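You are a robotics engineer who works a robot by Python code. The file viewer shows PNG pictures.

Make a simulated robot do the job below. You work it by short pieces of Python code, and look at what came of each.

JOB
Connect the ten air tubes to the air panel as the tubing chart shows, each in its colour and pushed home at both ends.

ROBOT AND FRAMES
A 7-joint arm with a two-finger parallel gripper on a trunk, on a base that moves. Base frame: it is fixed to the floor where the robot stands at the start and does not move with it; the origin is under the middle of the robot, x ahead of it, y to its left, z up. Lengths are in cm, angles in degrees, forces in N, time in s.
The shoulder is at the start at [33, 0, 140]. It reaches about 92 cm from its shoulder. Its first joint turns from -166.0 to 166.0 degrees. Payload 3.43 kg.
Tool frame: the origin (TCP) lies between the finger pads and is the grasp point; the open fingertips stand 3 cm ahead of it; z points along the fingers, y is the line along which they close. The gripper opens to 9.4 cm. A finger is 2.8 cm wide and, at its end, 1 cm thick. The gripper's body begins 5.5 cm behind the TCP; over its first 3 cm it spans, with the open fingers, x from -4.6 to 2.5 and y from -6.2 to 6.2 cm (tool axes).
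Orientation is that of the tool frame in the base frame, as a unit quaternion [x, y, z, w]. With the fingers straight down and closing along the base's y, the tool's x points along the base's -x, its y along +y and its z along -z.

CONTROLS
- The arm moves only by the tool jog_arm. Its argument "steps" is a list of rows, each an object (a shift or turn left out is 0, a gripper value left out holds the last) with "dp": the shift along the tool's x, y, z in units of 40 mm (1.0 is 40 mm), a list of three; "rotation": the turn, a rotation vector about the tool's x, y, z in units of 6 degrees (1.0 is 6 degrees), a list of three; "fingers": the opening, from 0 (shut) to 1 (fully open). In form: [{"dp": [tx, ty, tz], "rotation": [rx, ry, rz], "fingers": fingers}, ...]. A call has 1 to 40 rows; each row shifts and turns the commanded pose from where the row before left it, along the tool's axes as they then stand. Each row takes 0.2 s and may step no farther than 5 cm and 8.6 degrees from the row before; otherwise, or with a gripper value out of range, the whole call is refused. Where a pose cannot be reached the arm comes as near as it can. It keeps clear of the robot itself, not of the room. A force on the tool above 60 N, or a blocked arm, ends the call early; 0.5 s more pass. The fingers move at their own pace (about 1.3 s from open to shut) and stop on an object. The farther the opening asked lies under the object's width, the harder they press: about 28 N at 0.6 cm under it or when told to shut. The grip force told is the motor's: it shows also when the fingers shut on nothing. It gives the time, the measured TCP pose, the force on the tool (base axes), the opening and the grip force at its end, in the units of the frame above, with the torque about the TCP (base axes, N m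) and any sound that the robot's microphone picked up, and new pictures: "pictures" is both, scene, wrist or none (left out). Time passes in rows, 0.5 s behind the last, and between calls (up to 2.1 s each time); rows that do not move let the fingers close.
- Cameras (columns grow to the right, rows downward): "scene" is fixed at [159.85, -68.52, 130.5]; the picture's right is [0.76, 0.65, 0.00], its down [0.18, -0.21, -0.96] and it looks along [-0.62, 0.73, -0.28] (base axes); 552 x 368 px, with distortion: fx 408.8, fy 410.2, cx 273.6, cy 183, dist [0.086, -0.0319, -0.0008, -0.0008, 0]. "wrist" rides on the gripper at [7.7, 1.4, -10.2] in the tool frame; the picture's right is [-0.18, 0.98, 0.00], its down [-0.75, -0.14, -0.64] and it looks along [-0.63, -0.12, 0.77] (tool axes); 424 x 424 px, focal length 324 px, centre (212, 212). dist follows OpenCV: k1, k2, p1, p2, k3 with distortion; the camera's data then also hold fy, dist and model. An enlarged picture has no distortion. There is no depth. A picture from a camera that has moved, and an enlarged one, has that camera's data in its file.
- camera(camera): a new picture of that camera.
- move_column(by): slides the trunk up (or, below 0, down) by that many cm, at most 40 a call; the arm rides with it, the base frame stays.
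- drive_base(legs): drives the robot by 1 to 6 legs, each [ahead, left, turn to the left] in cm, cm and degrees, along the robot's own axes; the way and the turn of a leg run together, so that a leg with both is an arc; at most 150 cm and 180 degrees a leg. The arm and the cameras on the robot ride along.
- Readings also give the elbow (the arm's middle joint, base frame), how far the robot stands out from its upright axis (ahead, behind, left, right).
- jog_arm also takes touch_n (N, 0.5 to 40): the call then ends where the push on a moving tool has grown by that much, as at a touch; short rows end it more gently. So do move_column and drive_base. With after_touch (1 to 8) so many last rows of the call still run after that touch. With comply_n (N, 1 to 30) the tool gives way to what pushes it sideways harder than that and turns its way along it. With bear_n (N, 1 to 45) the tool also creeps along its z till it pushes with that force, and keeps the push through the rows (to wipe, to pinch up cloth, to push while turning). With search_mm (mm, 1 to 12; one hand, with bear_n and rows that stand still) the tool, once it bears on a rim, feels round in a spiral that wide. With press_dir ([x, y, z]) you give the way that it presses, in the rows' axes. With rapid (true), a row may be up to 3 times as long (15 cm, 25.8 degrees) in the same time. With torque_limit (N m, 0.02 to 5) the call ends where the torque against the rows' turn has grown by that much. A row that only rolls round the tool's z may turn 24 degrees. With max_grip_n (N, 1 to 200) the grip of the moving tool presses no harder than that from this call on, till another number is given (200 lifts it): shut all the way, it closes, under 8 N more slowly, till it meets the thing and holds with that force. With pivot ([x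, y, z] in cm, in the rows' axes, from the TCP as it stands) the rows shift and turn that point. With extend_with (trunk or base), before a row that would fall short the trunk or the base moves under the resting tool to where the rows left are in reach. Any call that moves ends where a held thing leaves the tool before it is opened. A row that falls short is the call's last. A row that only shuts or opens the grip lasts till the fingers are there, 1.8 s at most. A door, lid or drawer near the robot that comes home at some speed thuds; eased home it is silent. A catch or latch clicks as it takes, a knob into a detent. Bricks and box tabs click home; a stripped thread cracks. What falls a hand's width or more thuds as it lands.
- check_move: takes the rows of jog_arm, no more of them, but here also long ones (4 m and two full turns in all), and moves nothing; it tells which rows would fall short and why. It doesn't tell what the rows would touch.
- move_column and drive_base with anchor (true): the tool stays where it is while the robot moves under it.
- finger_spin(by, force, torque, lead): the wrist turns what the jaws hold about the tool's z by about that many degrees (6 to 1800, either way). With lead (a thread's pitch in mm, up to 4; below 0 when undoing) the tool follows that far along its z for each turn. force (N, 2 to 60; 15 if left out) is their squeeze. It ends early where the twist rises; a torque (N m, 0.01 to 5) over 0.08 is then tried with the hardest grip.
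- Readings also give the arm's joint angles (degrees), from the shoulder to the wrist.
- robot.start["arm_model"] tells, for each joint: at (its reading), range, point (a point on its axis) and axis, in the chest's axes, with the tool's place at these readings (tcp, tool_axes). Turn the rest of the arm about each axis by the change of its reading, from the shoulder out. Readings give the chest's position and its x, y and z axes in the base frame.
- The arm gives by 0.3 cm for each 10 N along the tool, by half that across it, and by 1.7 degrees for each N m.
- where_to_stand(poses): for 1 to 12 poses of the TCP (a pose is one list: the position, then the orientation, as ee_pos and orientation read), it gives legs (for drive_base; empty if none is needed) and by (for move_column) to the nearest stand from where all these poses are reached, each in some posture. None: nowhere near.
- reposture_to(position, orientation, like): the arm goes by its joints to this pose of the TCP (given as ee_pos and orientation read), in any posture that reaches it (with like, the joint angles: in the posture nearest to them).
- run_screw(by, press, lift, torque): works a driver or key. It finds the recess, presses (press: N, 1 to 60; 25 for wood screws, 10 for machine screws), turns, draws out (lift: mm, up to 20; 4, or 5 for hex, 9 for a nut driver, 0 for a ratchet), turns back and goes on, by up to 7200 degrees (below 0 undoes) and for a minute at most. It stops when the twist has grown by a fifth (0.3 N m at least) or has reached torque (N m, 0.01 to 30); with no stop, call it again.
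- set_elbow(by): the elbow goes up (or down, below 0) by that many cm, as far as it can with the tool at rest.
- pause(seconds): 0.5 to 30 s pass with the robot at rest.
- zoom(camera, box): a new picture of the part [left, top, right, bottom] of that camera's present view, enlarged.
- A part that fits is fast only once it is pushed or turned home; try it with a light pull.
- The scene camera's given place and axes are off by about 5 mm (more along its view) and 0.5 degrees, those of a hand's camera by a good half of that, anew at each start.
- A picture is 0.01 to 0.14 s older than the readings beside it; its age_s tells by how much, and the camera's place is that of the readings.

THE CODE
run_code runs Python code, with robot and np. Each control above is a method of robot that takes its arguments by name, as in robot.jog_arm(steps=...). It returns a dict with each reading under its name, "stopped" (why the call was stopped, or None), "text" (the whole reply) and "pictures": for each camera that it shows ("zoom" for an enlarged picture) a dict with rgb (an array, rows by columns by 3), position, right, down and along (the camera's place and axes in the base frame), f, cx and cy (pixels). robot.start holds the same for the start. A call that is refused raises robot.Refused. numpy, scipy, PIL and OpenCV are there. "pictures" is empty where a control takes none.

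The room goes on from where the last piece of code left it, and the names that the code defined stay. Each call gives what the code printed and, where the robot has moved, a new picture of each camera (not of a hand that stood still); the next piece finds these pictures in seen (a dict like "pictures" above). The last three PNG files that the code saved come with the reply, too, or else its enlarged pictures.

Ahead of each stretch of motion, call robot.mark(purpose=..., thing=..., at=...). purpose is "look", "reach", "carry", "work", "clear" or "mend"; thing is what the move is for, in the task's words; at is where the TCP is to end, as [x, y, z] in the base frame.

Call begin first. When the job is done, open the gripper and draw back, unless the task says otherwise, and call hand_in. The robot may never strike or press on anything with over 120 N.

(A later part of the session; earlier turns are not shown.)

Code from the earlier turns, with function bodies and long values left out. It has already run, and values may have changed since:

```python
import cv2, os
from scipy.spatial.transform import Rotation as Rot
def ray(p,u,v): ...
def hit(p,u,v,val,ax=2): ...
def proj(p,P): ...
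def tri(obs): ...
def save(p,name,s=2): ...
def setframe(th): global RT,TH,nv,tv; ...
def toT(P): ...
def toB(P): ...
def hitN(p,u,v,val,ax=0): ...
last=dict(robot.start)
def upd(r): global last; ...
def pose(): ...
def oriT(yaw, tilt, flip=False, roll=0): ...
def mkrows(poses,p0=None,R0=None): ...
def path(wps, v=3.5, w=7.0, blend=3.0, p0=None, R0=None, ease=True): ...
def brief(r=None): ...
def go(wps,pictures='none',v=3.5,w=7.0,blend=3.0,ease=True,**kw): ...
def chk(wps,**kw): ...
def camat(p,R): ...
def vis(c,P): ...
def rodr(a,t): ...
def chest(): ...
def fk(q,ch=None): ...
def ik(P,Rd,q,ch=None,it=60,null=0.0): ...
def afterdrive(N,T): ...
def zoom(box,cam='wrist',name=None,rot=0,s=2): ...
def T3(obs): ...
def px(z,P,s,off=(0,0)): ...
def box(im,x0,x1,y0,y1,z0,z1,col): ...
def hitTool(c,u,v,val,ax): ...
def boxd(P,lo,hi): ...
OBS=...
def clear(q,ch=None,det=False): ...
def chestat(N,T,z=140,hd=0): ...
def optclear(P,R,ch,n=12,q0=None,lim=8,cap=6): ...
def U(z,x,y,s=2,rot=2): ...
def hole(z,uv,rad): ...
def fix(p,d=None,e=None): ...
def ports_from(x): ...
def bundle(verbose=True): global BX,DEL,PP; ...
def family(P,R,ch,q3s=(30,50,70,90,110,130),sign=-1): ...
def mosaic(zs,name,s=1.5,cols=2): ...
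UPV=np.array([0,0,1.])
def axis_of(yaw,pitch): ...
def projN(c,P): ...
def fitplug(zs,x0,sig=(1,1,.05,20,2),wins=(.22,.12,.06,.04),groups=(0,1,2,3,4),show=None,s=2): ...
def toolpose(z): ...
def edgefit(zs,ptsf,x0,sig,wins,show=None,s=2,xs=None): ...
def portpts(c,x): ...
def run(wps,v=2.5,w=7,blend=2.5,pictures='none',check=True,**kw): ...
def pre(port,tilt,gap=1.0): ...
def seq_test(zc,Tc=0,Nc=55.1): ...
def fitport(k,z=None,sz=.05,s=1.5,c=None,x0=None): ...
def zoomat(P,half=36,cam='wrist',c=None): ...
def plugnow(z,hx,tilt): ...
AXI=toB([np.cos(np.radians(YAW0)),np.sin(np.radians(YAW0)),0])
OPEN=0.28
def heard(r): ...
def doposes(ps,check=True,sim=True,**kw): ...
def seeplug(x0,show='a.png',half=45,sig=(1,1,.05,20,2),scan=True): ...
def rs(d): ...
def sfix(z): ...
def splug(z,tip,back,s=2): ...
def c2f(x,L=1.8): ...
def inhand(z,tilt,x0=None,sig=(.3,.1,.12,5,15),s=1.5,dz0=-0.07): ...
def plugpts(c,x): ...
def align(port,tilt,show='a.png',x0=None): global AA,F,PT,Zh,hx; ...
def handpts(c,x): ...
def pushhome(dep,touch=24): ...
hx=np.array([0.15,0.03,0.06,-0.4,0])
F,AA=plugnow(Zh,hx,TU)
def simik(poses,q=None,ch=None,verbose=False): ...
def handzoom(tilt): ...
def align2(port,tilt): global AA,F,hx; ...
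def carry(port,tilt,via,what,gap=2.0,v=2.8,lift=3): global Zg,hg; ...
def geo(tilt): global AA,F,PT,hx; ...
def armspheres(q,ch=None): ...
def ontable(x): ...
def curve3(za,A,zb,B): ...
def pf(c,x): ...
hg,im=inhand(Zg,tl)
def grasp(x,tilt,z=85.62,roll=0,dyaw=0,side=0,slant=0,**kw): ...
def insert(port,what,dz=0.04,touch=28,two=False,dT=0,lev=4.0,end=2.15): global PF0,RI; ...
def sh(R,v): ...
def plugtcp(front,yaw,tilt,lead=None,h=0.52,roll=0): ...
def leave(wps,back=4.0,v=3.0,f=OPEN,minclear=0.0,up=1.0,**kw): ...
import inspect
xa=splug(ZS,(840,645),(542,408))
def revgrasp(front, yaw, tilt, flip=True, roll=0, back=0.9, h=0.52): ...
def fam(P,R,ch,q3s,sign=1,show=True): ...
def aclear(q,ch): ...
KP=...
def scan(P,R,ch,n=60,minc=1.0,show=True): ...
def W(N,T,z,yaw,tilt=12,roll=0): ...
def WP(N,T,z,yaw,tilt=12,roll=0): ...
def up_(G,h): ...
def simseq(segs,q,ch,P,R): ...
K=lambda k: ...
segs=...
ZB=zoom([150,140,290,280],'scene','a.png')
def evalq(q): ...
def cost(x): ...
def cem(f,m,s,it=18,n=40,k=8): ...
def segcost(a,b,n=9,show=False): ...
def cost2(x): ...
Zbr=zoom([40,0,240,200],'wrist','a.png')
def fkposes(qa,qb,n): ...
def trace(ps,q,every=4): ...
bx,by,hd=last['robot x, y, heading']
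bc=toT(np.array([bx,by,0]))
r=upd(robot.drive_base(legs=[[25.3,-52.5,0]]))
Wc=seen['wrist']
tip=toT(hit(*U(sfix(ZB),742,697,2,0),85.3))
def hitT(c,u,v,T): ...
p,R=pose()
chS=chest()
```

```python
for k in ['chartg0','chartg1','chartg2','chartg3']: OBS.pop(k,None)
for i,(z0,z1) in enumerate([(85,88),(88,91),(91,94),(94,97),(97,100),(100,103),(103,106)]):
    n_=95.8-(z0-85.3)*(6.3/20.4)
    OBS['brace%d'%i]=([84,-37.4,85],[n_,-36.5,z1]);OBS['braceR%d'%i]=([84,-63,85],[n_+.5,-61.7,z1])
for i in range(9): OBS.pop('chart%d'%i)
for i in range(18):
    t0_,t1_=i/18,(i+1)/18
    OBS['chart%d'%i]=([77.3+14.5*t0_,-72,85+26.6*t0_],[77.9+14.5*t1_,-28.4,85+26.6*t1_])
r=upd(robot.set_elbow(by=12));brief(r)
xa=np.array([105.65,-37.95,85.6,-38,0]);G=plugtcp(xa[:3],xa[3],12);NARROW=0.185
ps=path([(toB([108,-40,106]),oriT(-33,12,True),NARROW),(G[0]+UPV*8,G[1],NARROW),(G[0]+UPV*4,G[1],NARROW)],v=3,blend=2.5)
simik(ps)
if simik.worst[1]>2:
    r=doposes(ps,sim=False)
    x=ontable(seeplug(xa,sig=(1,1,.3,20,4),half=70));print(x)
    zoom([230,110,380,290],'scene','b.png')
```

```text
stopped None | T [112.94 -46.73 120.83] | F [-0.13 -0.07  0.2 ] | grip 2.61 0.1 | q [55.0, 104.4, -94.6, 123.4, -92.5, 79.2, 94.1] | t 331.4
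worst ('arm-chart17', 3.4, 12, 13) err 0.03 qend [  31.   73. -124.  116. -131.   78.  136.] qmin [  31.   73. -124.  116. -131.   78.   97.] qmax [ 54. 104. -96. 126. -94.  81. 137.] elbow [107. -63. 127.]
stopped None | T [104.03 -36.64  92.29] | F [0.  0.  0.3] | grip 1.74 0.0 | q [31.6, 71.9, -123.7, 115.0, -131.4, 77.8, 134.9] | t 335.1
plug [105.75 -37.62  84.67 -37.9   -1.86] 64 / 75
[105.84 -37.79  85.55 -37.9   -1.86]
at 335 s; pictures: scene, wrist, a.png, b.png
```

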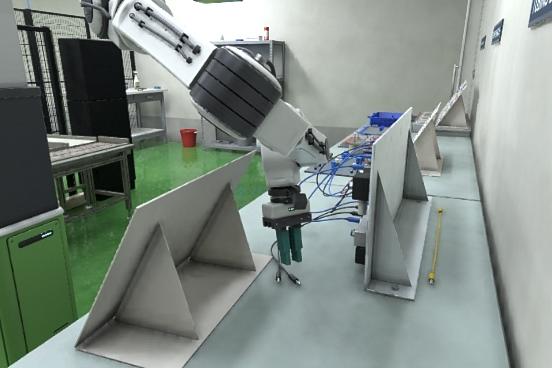

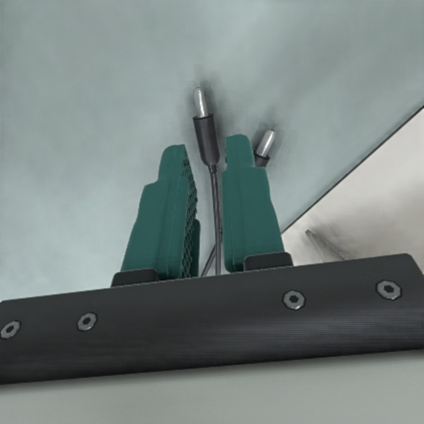

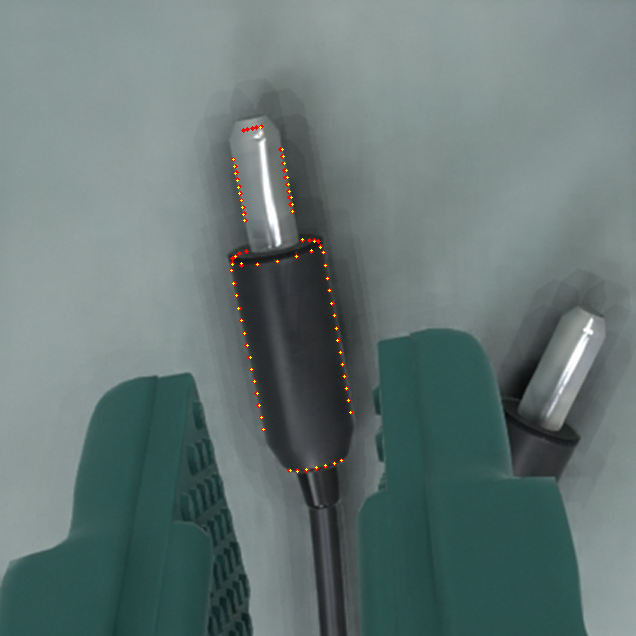

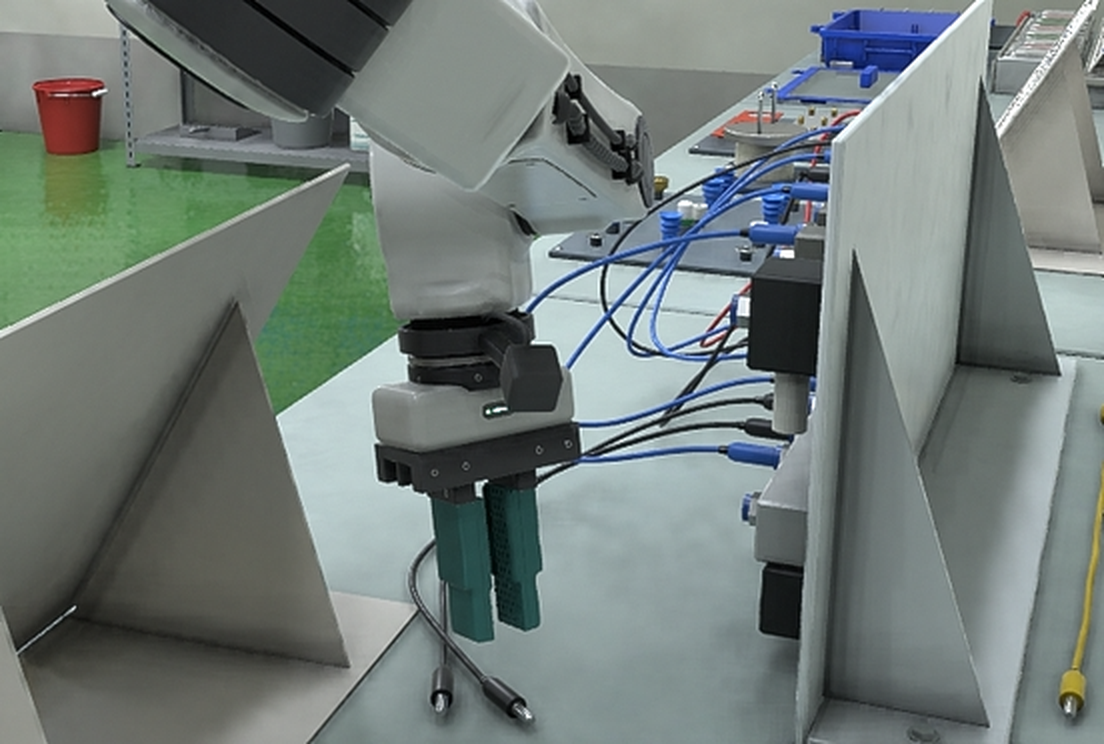

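```python
x=seeplug(np.r_[x[:2],85.5,x[3],0],sig=(1,1,.04,20,2),half=45);x=ontable(x);print(x)
ok=grasp(x,12,side=-0.06)
```

```text
plug [105.85 -37.81  85.43 -37.92   1.96] 72 / 75
[105.86 -37.83  85.55 -37.92   1.96]
stopped stopped in row 9: the force on the tool changed by as much as was asked; the commanded pose now lies on the row's line, as far along as the tool got | T [103.88 -36.48  88.26] | F [ 0.58 -0.49  1.5 ] | grip 1.74 0.7 | q [30.5, 68.0, -126.2, 109.5, -135.0, 75.2, 134.3] | t 338.2
height off -0.07
stopped None | T [104.14 -36.5   88.31] | F [0.18 0.26 0.  ] | grip 1.01 28.1 | q [30.6, 68.1, -126.2, 109.5, -134.9, 75.1, 134.2] | t 339.6
grasp ok [104.07 -36.36  88.33]
at 340 s; pictures: scene, wrist, a.png
```

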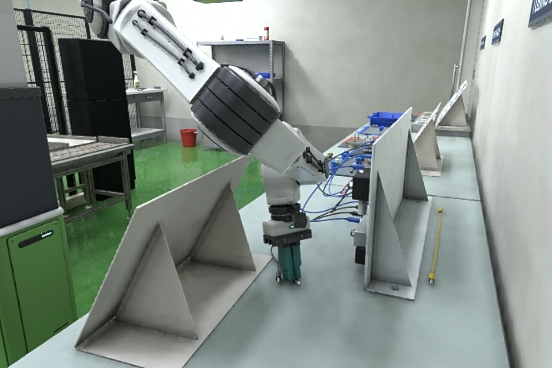

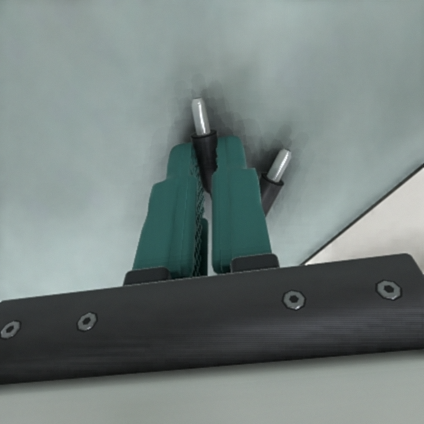

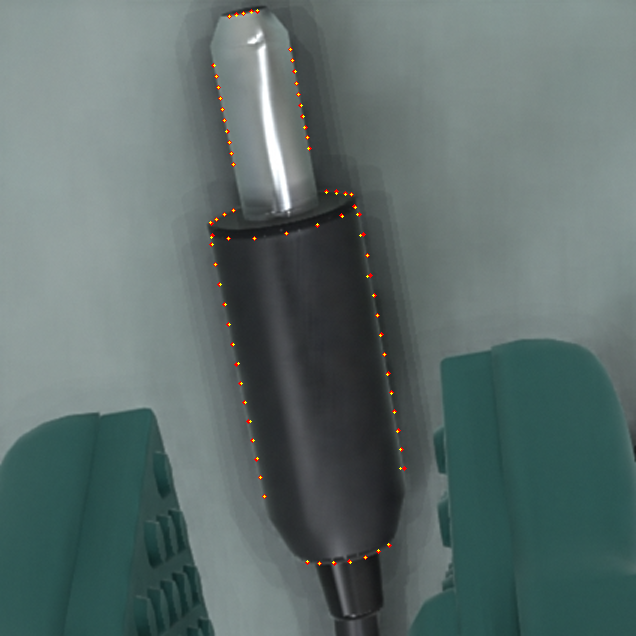

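```python
r=carry('PF',12,[[106.5,-35,97,-30],[104,-23,108.5,-16],[102.5,-11,108.8,-3],[108,-7.7,107,0]],'black air tube from VALVE 4 A to PF',gap=2.0)
```

```text
inhand at grip [ 0.01  0.04 -0.1  -0.26  1.32] inl 44 / 45 tip [ 1.51  0.03 -0.03]
worst ('arm-cyl', 2.7, 0, 20) err 0.02 qend [  -8.   83.  -98.   89. -109.   84.   99.] qmin [  -8.   69. -125.   89. -134.   76.   99.] qmax [  31.   84.  -97.  122. -108.   92.  134.] elbow [111. -39. 135.]
stopped None | T [108.58  -7.63 108.63] | F [-0.9  0.8 -0.9] | grip 1.01 28.1 | q [-8.1, 82.3, -97.5, 89.0, -109.5, 84.2, 99.5] | t 343.9
inhand at grip [ 0.04  0.04 -0.09  0.01 -2.28] inl 45 / 45 tip [ 1.54  0.04 -0.22]
PF [114.51  -7.7  105.75] 52 / 52 map [114.49  -7.71 105.92]
tip [112.15  -7.56 105.66] axis yaw/pitch -0.4 -2.4 port-tip [ 2.36 -0.14  0.09]
at grasp [ 0.01  0.04 -0.06 -0.26  1.32] now [ 0.04  0.04 -0.16  0.01 -2.28]
at 344 s; pictures: scene, wrist, a.png, b.png, c.png
```

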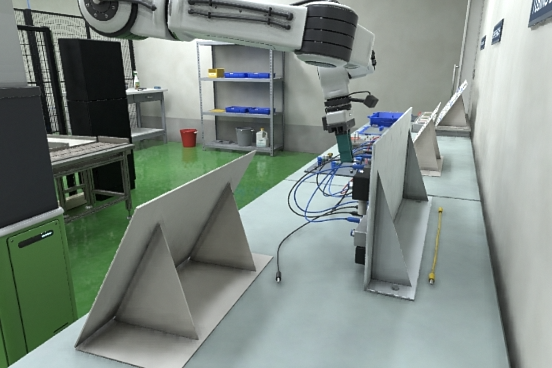

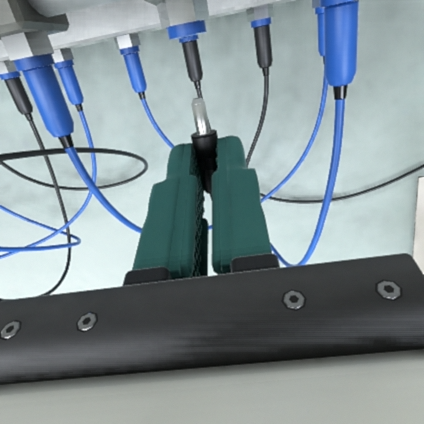

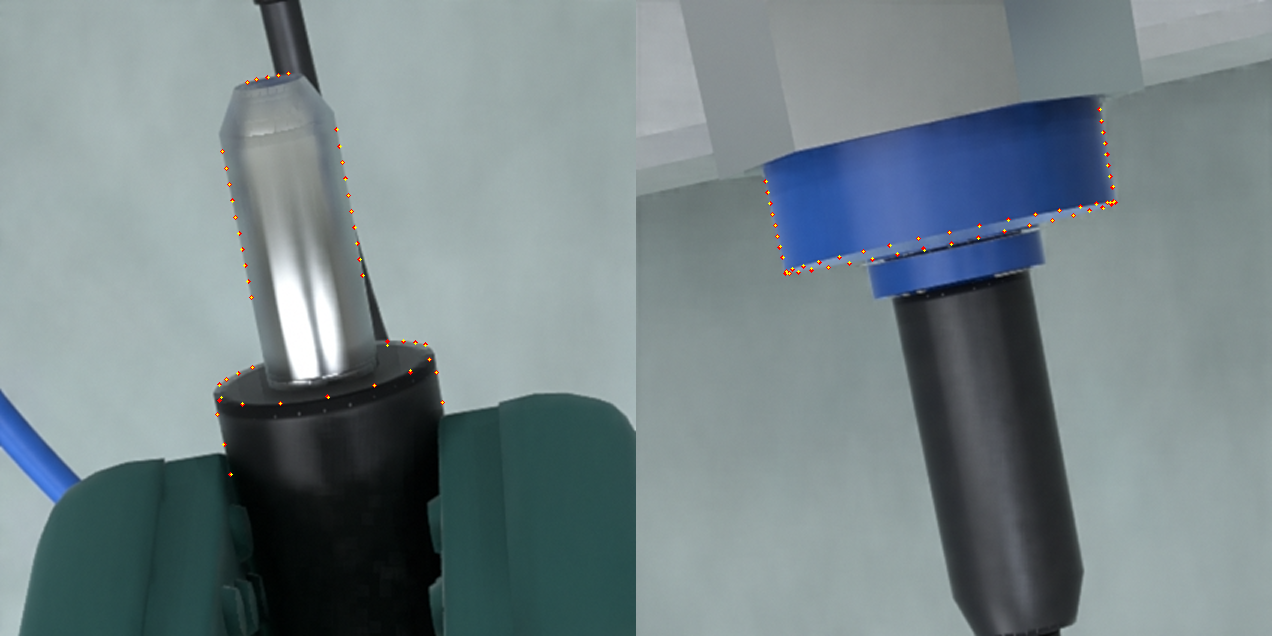

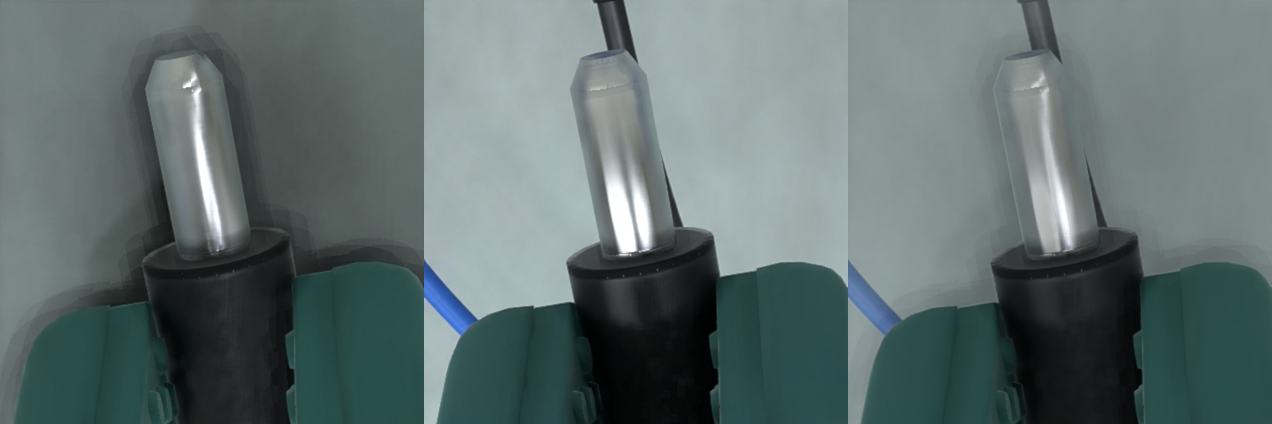

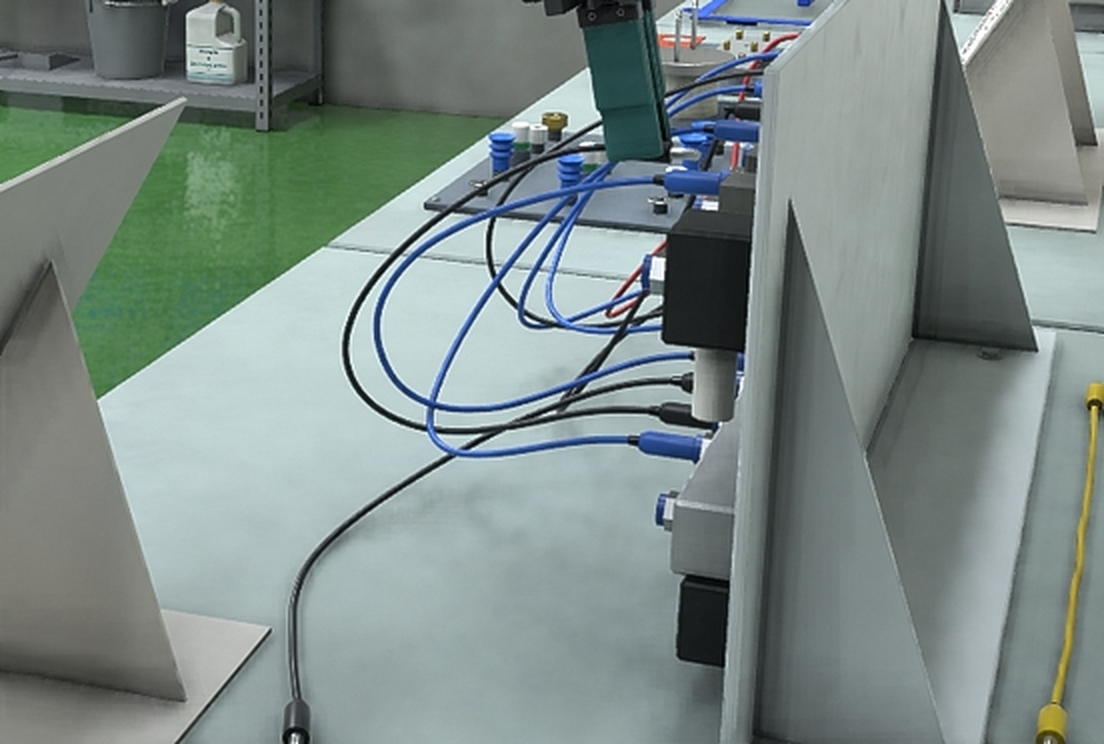

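```python
hg[4]=hx[4];geo(12)
ok=insert('PF','black air tube into PF',dz=-0.03)
za=zoomat(toB(PP['PF']-[.5,0,0]),36);save(za['rgb'],'a.png',1)
ZS=zoom([256,258,301,288],'scene','b.png')
```

```text
port-tip [ 2.36 -0.14  0.08]
stopped None | T [112.35  -7.65 108.75] | F [-14.52  -1.55  -1.5 ] | grip 1.01 27.8 | q [-6.9, 82.4, -96.9, 83.1, -107.9, 82.5, 92.2] | t 347.1
PF ['heard: snap'] depth 1.4 [1.4  0.12 0.07] M [-0.11, 0.35, 0.0]
at 347 s; pictures: scene, wrist, a.png, b.png
```

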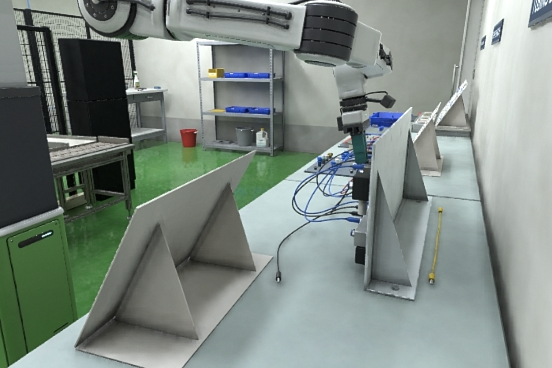

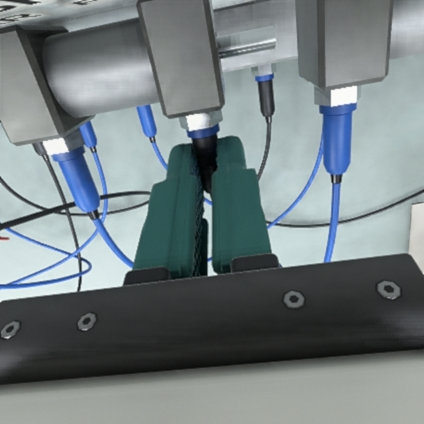

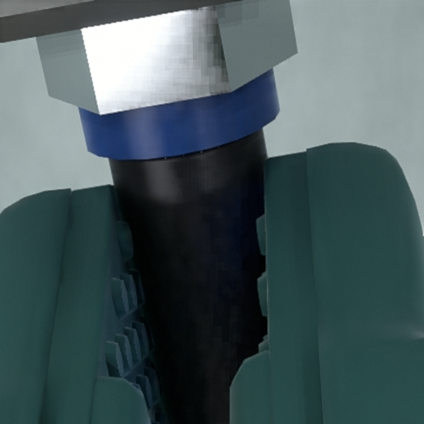

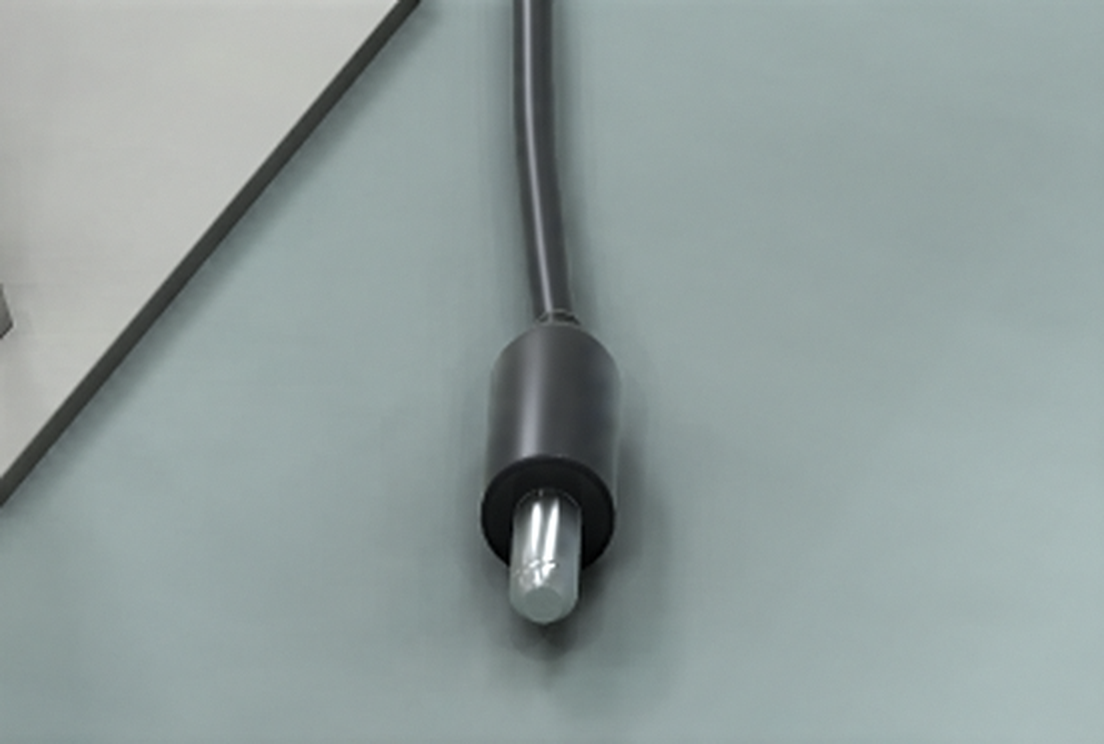

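```python
xb=splug(ZS,(543,604),(556,330));xb[0]+=.2;print(xb)
HB_=[([-2.6,-4.9,-11],[2.6,4.9,-5.5]),([-4.6,-1.5,-10.5],[0,1.5,-6]),([-1.5,-2.6,-5.5],[1.5,2.6,3]),([6,-.5,-14],[11.5,3.7,-9.1]),([0,0,-14],[8,2,-11]),([-3.8,-3.8,-14.5],[3.8,3.8,-11])]
def edgepts(a,b,n=30): return np.linspace(a,b,n)
EDGES={'brace':edgepts([95.7,-37,85.3],[89.3,-37,105.7]),'chart top':edgepts([92.3,-28.5,111.5],[92.3,-72,111.5]),'chart side':edgepts([92.3,-28.5,111.5],[77.8,-28.5,85]),
'gusset':edgepts([128.8,-30.3,85.4],[120.7,-30.3,110]),'panel end':edgepts([120.3,-35.4,85],[120.3,-35.4,116.3]),'panel top':edgepts([120.3,-35.4,116.3],[120.3,0,116.3])}
def handgap(P,R):
    o={}
    for k,E in EDGES.items():
        X=R.inv().apply(np.array([toB(e) for e in E])-P);o[k]=min(boxd(X,np.array(lo),np.array(hi)).min() for lo,hi in HB_)
    k=min(o,key=o.get);return k,round(float(o[k]),1)
for dy,rl in [(0,0),(0,-4),(4,-4),(8,-4),(4,-6)]:
    G=plugtcp([xb[0],xb[1],85.62],xb[3]+dy,12,roll=rl);print(dy,rl,handgap(*G),toT(G[0]+G[1].apply([0,0,-20.5])).round(1))
G=plugtcp([xb[0],xb[1],85.62],xb[3]+2,12,roll=-4)
p,R=pose();simseq([('toC',[(p+R.apply([0,0,-4])+UPV,R,None),W(106,-24,113,-28),W(103.5,-35,104,-60,12,-4),up_(G,7),up_(G,0)])],np.array(last['joint angles']),chest(),p,R)
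```

```text
[101.85 -38.51  85.62 -69.3    0.  ]
0 0 ('brace', 2.6) [ 99.5 -32.3 108.4]
0 -4 ('brace', 2.6) [101.  -31.8 108.3]
4 -4 ('brace', 2.5) [100.5 -31.9 108.3]
8 -4 ('brace', 2.3) [100.1 -32.  108.3]
4 -6 ('brace', 2.4) [101.3 -31.5 108.3]
toC arm ('cyl', 2.5, 18, 18, 20) hand ('cyl', 0.3, 0) err 0.0 q [  31   63 -123  107 -128   82  157] el [104. -62. 122.] 
      min [  -7   63 -123   84 -128   82   92] max [  32   86  -94  120 -105   94  159]
at 347 s; pictures: none, as the robot has not moved
```

```python
G=plugtcp([xb[0],xb[1],85.62],xb[3]+2,12,roll=-2)
wp=[(toB([106,-24,113.5]),oriT(-28,12,True),OPEN),(toB([102.3,-35.3,104]),oriT(-60,12,True,-2),OPEN),(G[0]+UPV*7.5,G[1],OPEN),(G[0]+UPV*4,G[1],OPEN)]
robot.mark(purpose='reach',thing='free end of the black air tube from VALVE 3 B',at=G[0].tolist())
r=leave(wp,back=4,up=1,v=3.0,minclear=1.5)
if r:
    x=ontable(seeplug(np.r_[xb[:2],85.5,xb[3],0],sig=(1,1,.05,20,2),half=50));print(x)
    zoom([230,110,380,290],'scene','b.png')
```

```text
worst ('hand-brace3', 3.0, 16, 17) err 0.01 qend [  32.   67. -121.  113. -127.   86.  160.] qmin [  -5.   67. -121.   90. -127.   86.   98.] qmax [  32.   87.  -95.  123. -105.   94.  161.] elbow [105. -63. 124.]
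stopped None | T [101.2  -36.35  92.42] | F [-0.25 -0.13  0.1 ] | grip 2.62 0.2 | q [34.0, 64.5, -119.6, 114.1, -129.0, 88.3, 157.9] | t 352.3
plug [101.87 -38.4   85.37 -69.83   2.05] 61 / 75
[101.88 -38.44  85.55 -69.83   2.05]
at 352 s; pictures: scene, wrist, a.png, b.png
```

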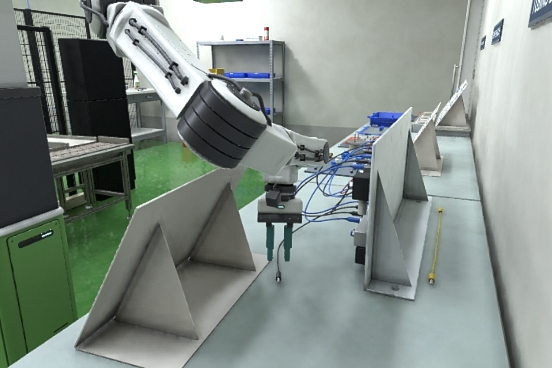

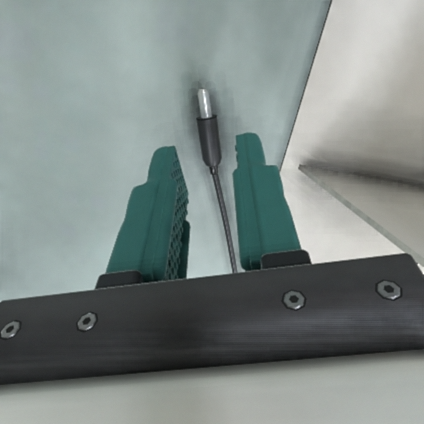

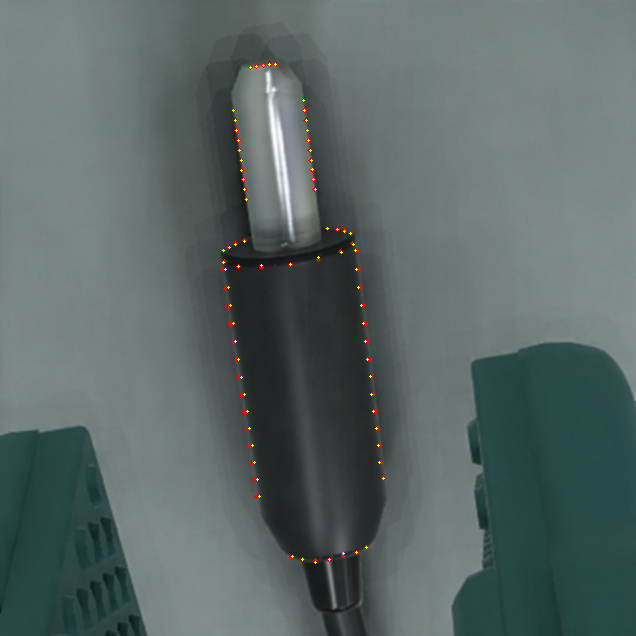

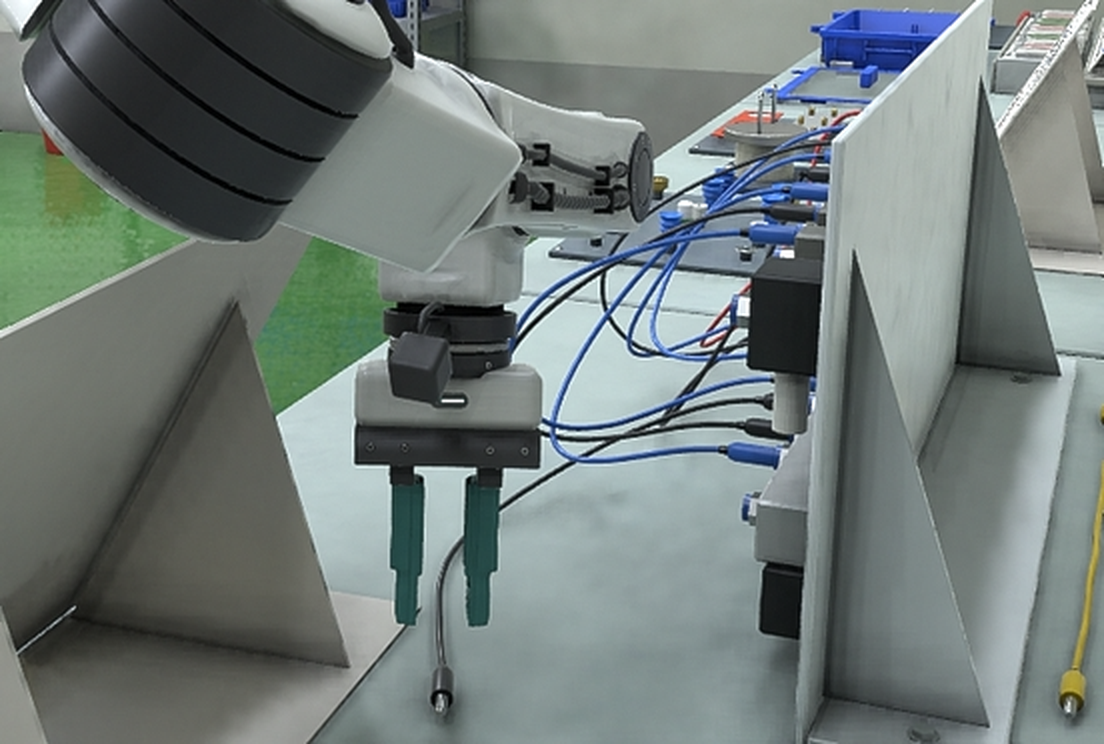

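```python
ok=grasp(x,12,dyaw=1.5,roll=-2)
if ok: r=carry('CF',12,[[103,-36.5,96,-56],[104,-28,105.5,-22],[107.5,-20.5,106.6,-2]],'black air tube from VALVE 3 B to CF',gap=2.0)
```

```text
stopped stopped in row 8: the force on the tool changed by as much as was asked; the commanded pose now lies on the row's line, as far along as the tool got | T [101.18 -36.27  88.22] | F [-0.53 -0.36  0.7 ] | grip 2.58 0.0 | q [33.8, 61.1, -122.1, 108.4, -132.1, 84.9, 157.6] | t 355.1
height off -0.1
stopped None | T [101.29 -36.15  88.35] | F [ 0.29 -0.41  1.8 ] | grip 1.0 27.7 | q [33.7, 61.0, -122.1, 108.6, -132.2, 85.1, 157.8] | t 356.8
grasp ok [101.11 -36.24  88.32]
inhand at grip [-0.03  0.03 -0.19  0.16  1.31] inl 45 / 45 tip [ 1.47  0.04 -0.11]
worst ('hand-chart17', 2.6, 5, 15) err 0.02 qend [  11.   83. -101.  109. -112.   84.  101.] qmin [  10.   62. -121.  109. -131.   84.  101.] qmax [  34.   83. -101.  125. -112.   93.  158.] elbow [112. -51. 135.]
stopped None | T [108.32 -19.89 108.6 ] | F [-0.04  0.22 -0.4 ] | grip 1.0 28.5 | q [10.4, 83.2, -100.6, 109.4, -112.1, 85.1, 101.4] | t 360.3
inhand at grip [ 0.04  0.01 -0.41  0.19 12.12] inl 44 / 45 tip [1.46 0.02 0.28]
CF [114.56 -19.78 105.79] 52 / 52 map [114.43 -19.92 105.92]
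tip [112.05 -19.88 106.27] axis yaw/pitch -0.2 12.5 port-tip [ 2.51  0.1  -0.48]
at grasp [-0.03  0.04 -0.14  0.16  1.31] now [-0.    0.02 -0.03  0.19 12.12]
at 360 s; pictures: scene, wrist, a.png, b.png, c.png
```

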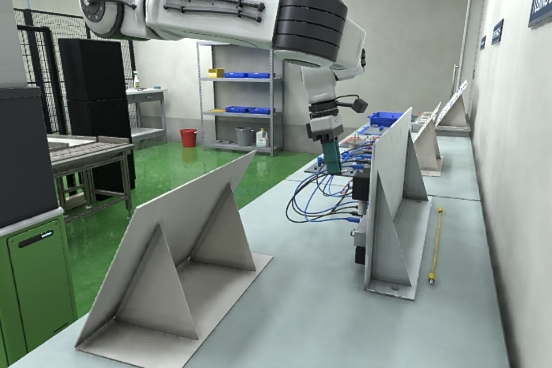

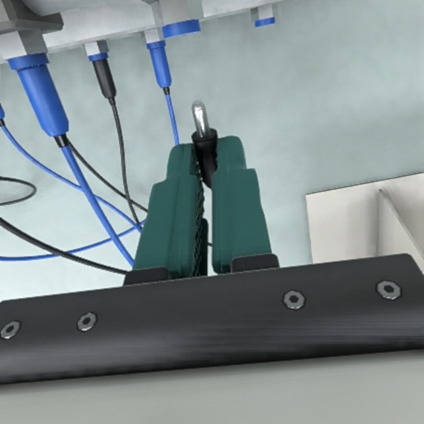

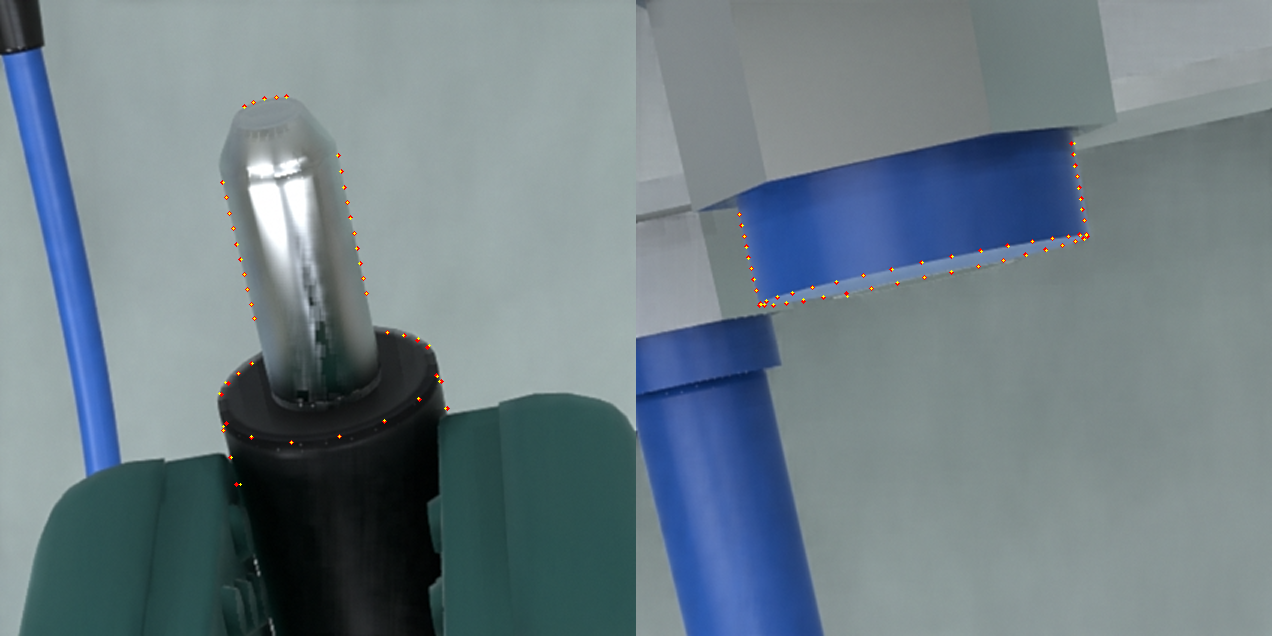

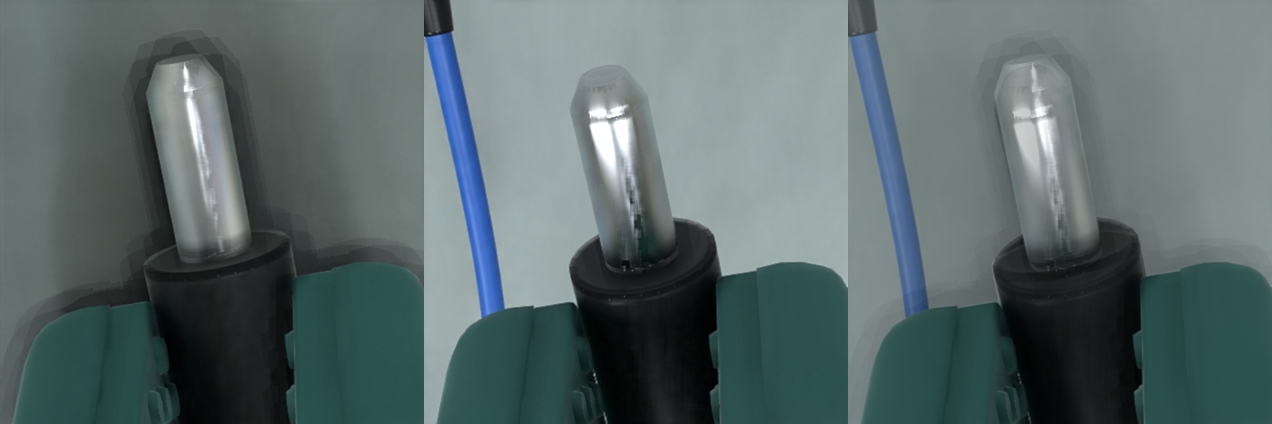

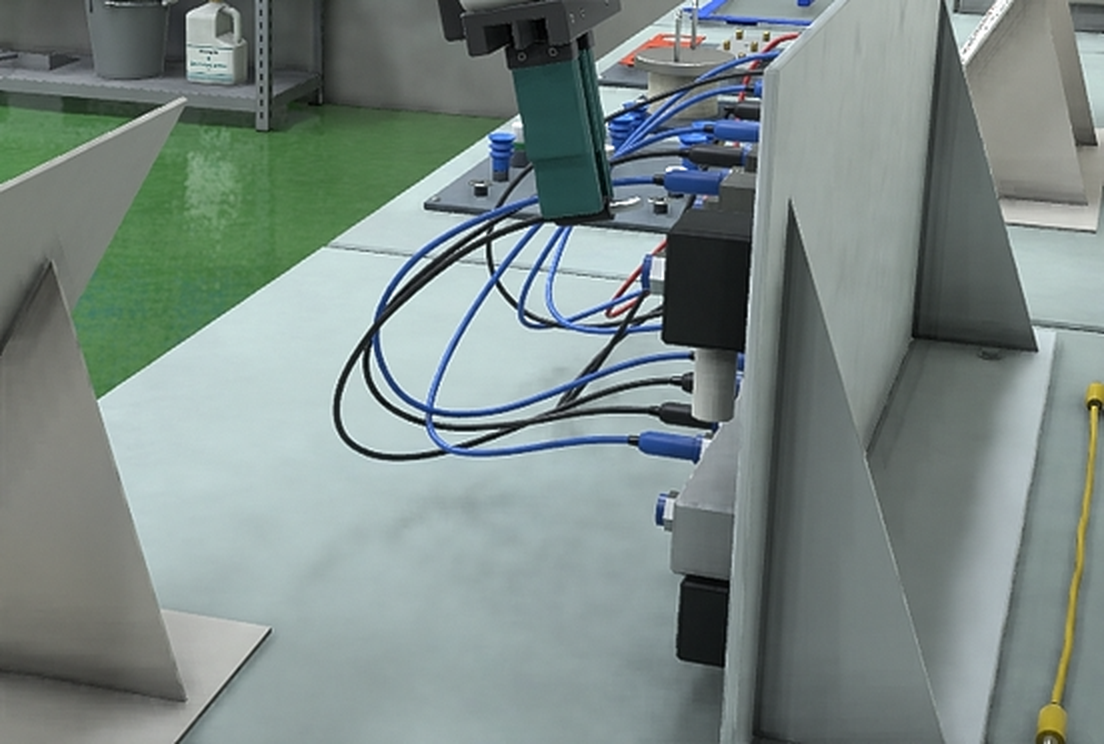

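```python
Zs=zoom([316,154,376,194],'scene','a.png')
c=sfix(Zs);im=cv2.resize(Zs['rgb'],None,fx=2,fy=2,interpolation=cv2.INTER_CUBIC).copy()
def dot(P,col):
    u,v=proj(c,toB(P));cv2.circle(im,(int(round(u*2)),int(round(v*2))),3,col,-1);return round(u*2),round(v*2)
print(dot(F+1.5*AA,(255,0,0)),dot(F,(255,0,0)),dot(F-2.7*AA,(255,0,0)),dot(np.r_[114.55,-13.5,106.05],(255,255,0)),dot(np.r_[111.0,-13.5,106.05],(255,255,0)),dot(np.r_[114.55,-30.1,106.05],(255,255,0)))
save(im,'a.png',1);print(F,AA,PT,hx,hg)
```

```text
(600, 329) (486, 343) (286, 367) (889, 252) (628, 228) (616, 575)
[110.59 -19.87 105.95] [ 0.98 -0.    0.22] [114.56 -19.78 105.79] [-0.    0.02 -0.03  0.19 12.12] [-0.03  0.04 -0.14  0.16  1.31]
at 360 s; pictures: a.png
```

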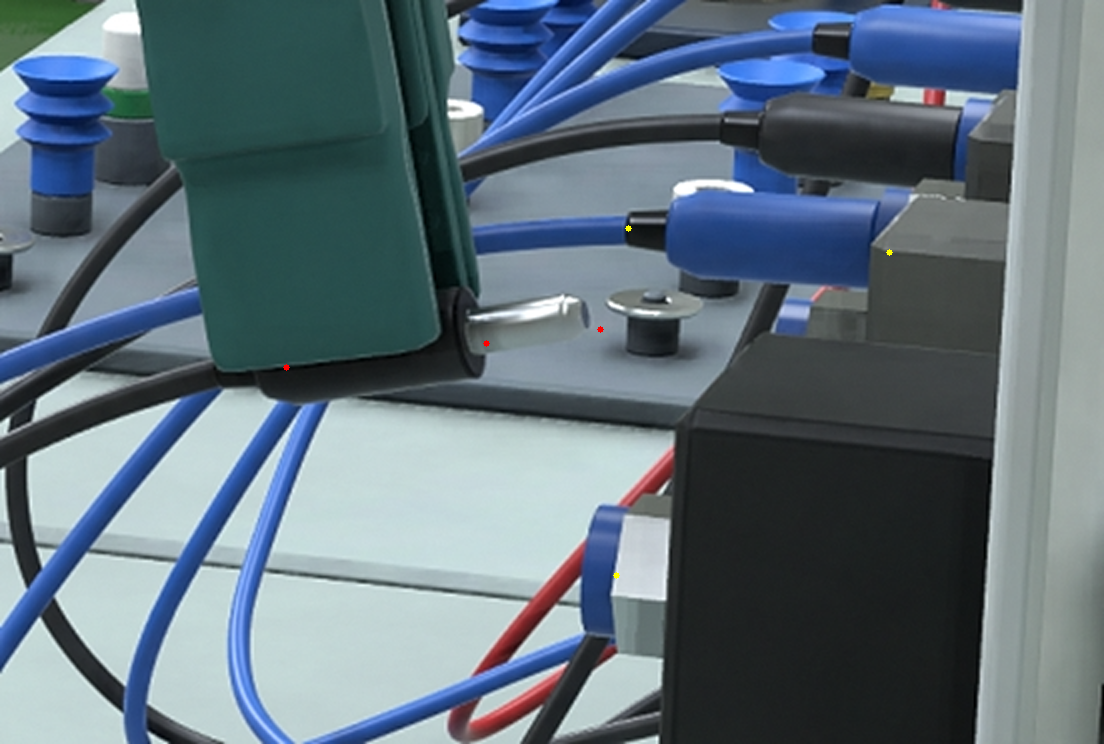

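```python
p,R=pose();tip=toB([112.0,-19.88,106.41]);M=Rot.from_rotvec(toB([0,1,0])*9.8,degrees=True)
tgt=toB([114.56-.8,-19.78,106.05]);P1=tgt+M.apply(p-tip);R1=M*R
print(toT(P1),toT(R1.as_matrix()[:,2]),handgap(P1+AXI*2.5,R1))
robot.mark(purpose='work',thing='black air tube into CF',at=(P1+AXI*2.3).tolist())
r=doposes(path([(P1,R1,None)],v=.6,w=2.5),touch_n=4)
Zs=zoom([326,154,386,194],'scene','c.png')
Zh=handzoom(12);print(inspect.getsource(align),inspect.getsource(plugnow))
```

```text
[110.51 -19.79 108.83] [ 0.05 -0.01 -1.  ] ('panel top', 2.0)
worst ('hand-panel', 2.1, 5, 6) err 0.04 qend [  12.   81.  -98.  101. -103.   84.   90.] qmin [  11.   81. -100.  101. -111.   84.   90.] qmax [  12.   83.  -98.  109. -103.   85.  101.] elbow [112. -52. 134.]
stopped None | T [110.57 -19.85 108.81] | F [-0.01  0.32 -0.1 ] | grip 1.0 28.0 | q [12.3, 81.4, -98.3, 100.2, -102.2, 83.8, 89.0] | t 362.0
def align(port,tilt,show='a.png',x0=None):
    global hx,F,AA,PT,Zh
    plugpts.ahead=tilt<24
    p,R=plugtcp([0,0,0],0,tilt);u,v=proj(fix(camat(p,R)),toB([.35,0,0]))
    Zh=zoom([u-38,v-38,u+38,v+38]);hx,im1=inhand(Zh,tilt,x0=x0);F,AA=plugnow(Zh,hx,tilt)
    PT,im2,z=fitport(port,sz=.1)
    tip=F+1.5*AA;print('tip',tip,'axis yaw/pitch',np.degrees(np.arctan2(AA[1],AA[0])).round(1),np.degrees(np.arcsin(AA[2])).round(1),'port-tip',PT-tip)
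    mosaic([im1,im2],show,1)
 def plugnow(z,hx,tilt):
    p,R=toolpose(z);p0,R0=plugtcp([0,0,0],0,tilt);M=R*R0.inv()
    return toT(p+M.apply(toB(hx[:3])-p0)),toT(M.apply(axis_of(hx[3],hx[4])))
at 362 s; pictures: scene, wrist, c.png
```

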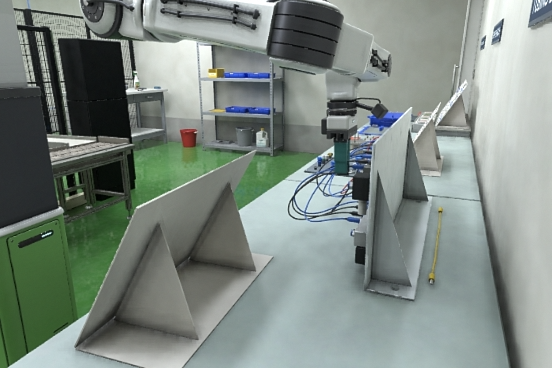

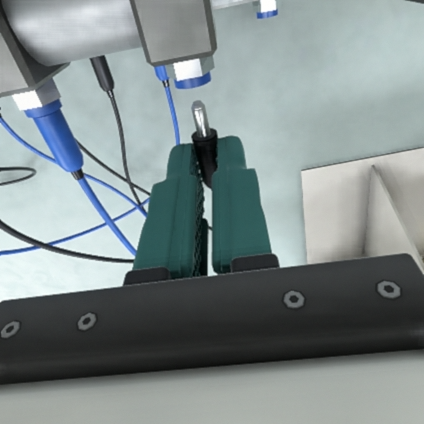

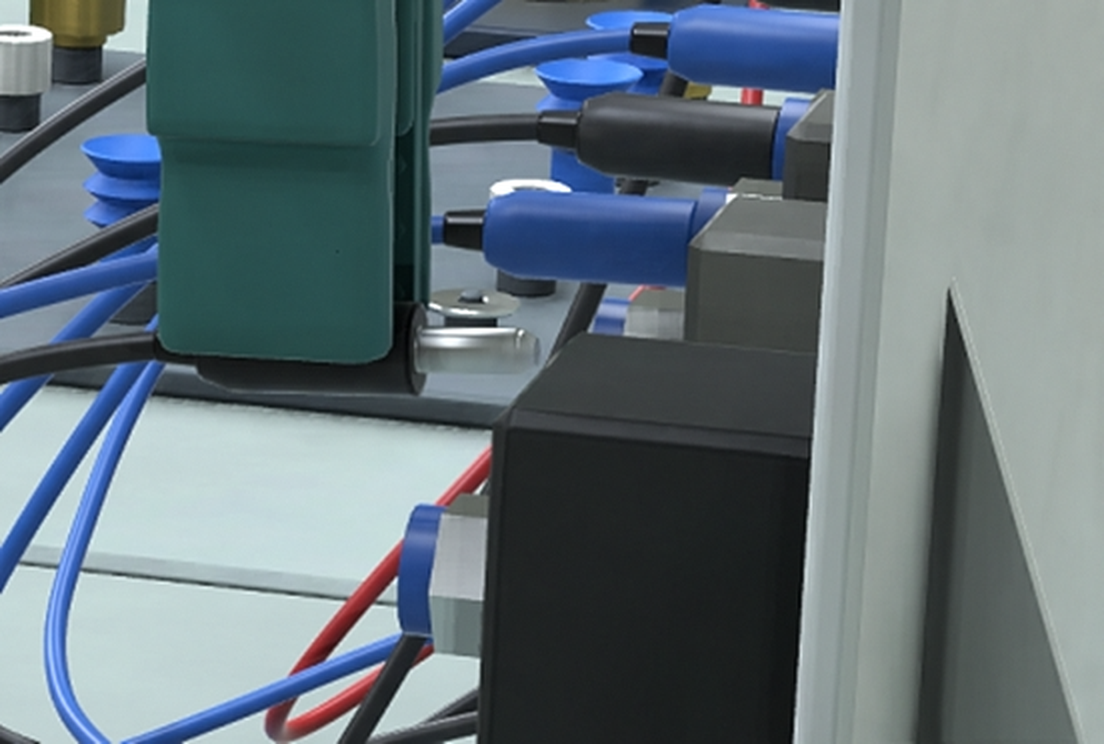

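```python
hprev=hx.copy();align('CF',12,x0=hprev);print(hx,hprev)
c=sfix(Zs)
def pr(P): u,v=proj(c,toB(P));return round(u*2),round(v*2)
print('tip model',pr(F+1.5*AA),'on axis',pr(np.r_[(F+1.5*AA)[:2],106.05]),'CR boot',pr([111,-13.5,106.05]),'PF boot',pr([111,-7.7,106.05]),'CF top',pr([114.55,-19.8,106.05+.7]),'EJ',pr([114.55,-30.1,106.05]))
print('tip by scene',hitT(*U(c,535,351,2,0),-19.85),'CR boot',hitT(*U(c,445,230,2,0),-13.45),'PF boot',hitT(*U(c,540,127,2,0),-7.7),'EJ',hitT(*U(c,410,570,2,0),-30.1))
zoom([340,80,410,130],'scene','b.png')
```

```text
inhand at grip [ 0.09  0.   -0.21 -0.18 13.94] inl 45 / 45 tip [ 1.49 -0.01  0.59]
CF [114.55 -19.98 105.81] 42 / 52 map [114.43 -19.92 105.92]
tip [113.85 -19.99 106.09] axis yaw/pitch -0.3 4.1 port-tip [ 0.71  0.01 -0.27]
[ 0.04 -0.    0.23 -0.18 13.94] [-0.    0.02 -0.03  0.19 12.12]
tip model (554, 358) on axis (554, 361) CR boot (444, 228) PF boot (534, 138) CF top (615, 309) EJ (432, 575)
tip by scene [113.58 -19.85 106.11] CR boot [111.01 -13.45 106.01] PF boot [111.09  -7.7  106.22] EJ [114.3  -30.1  106.08]
at 362 s; pictures: a.png, b.png
```

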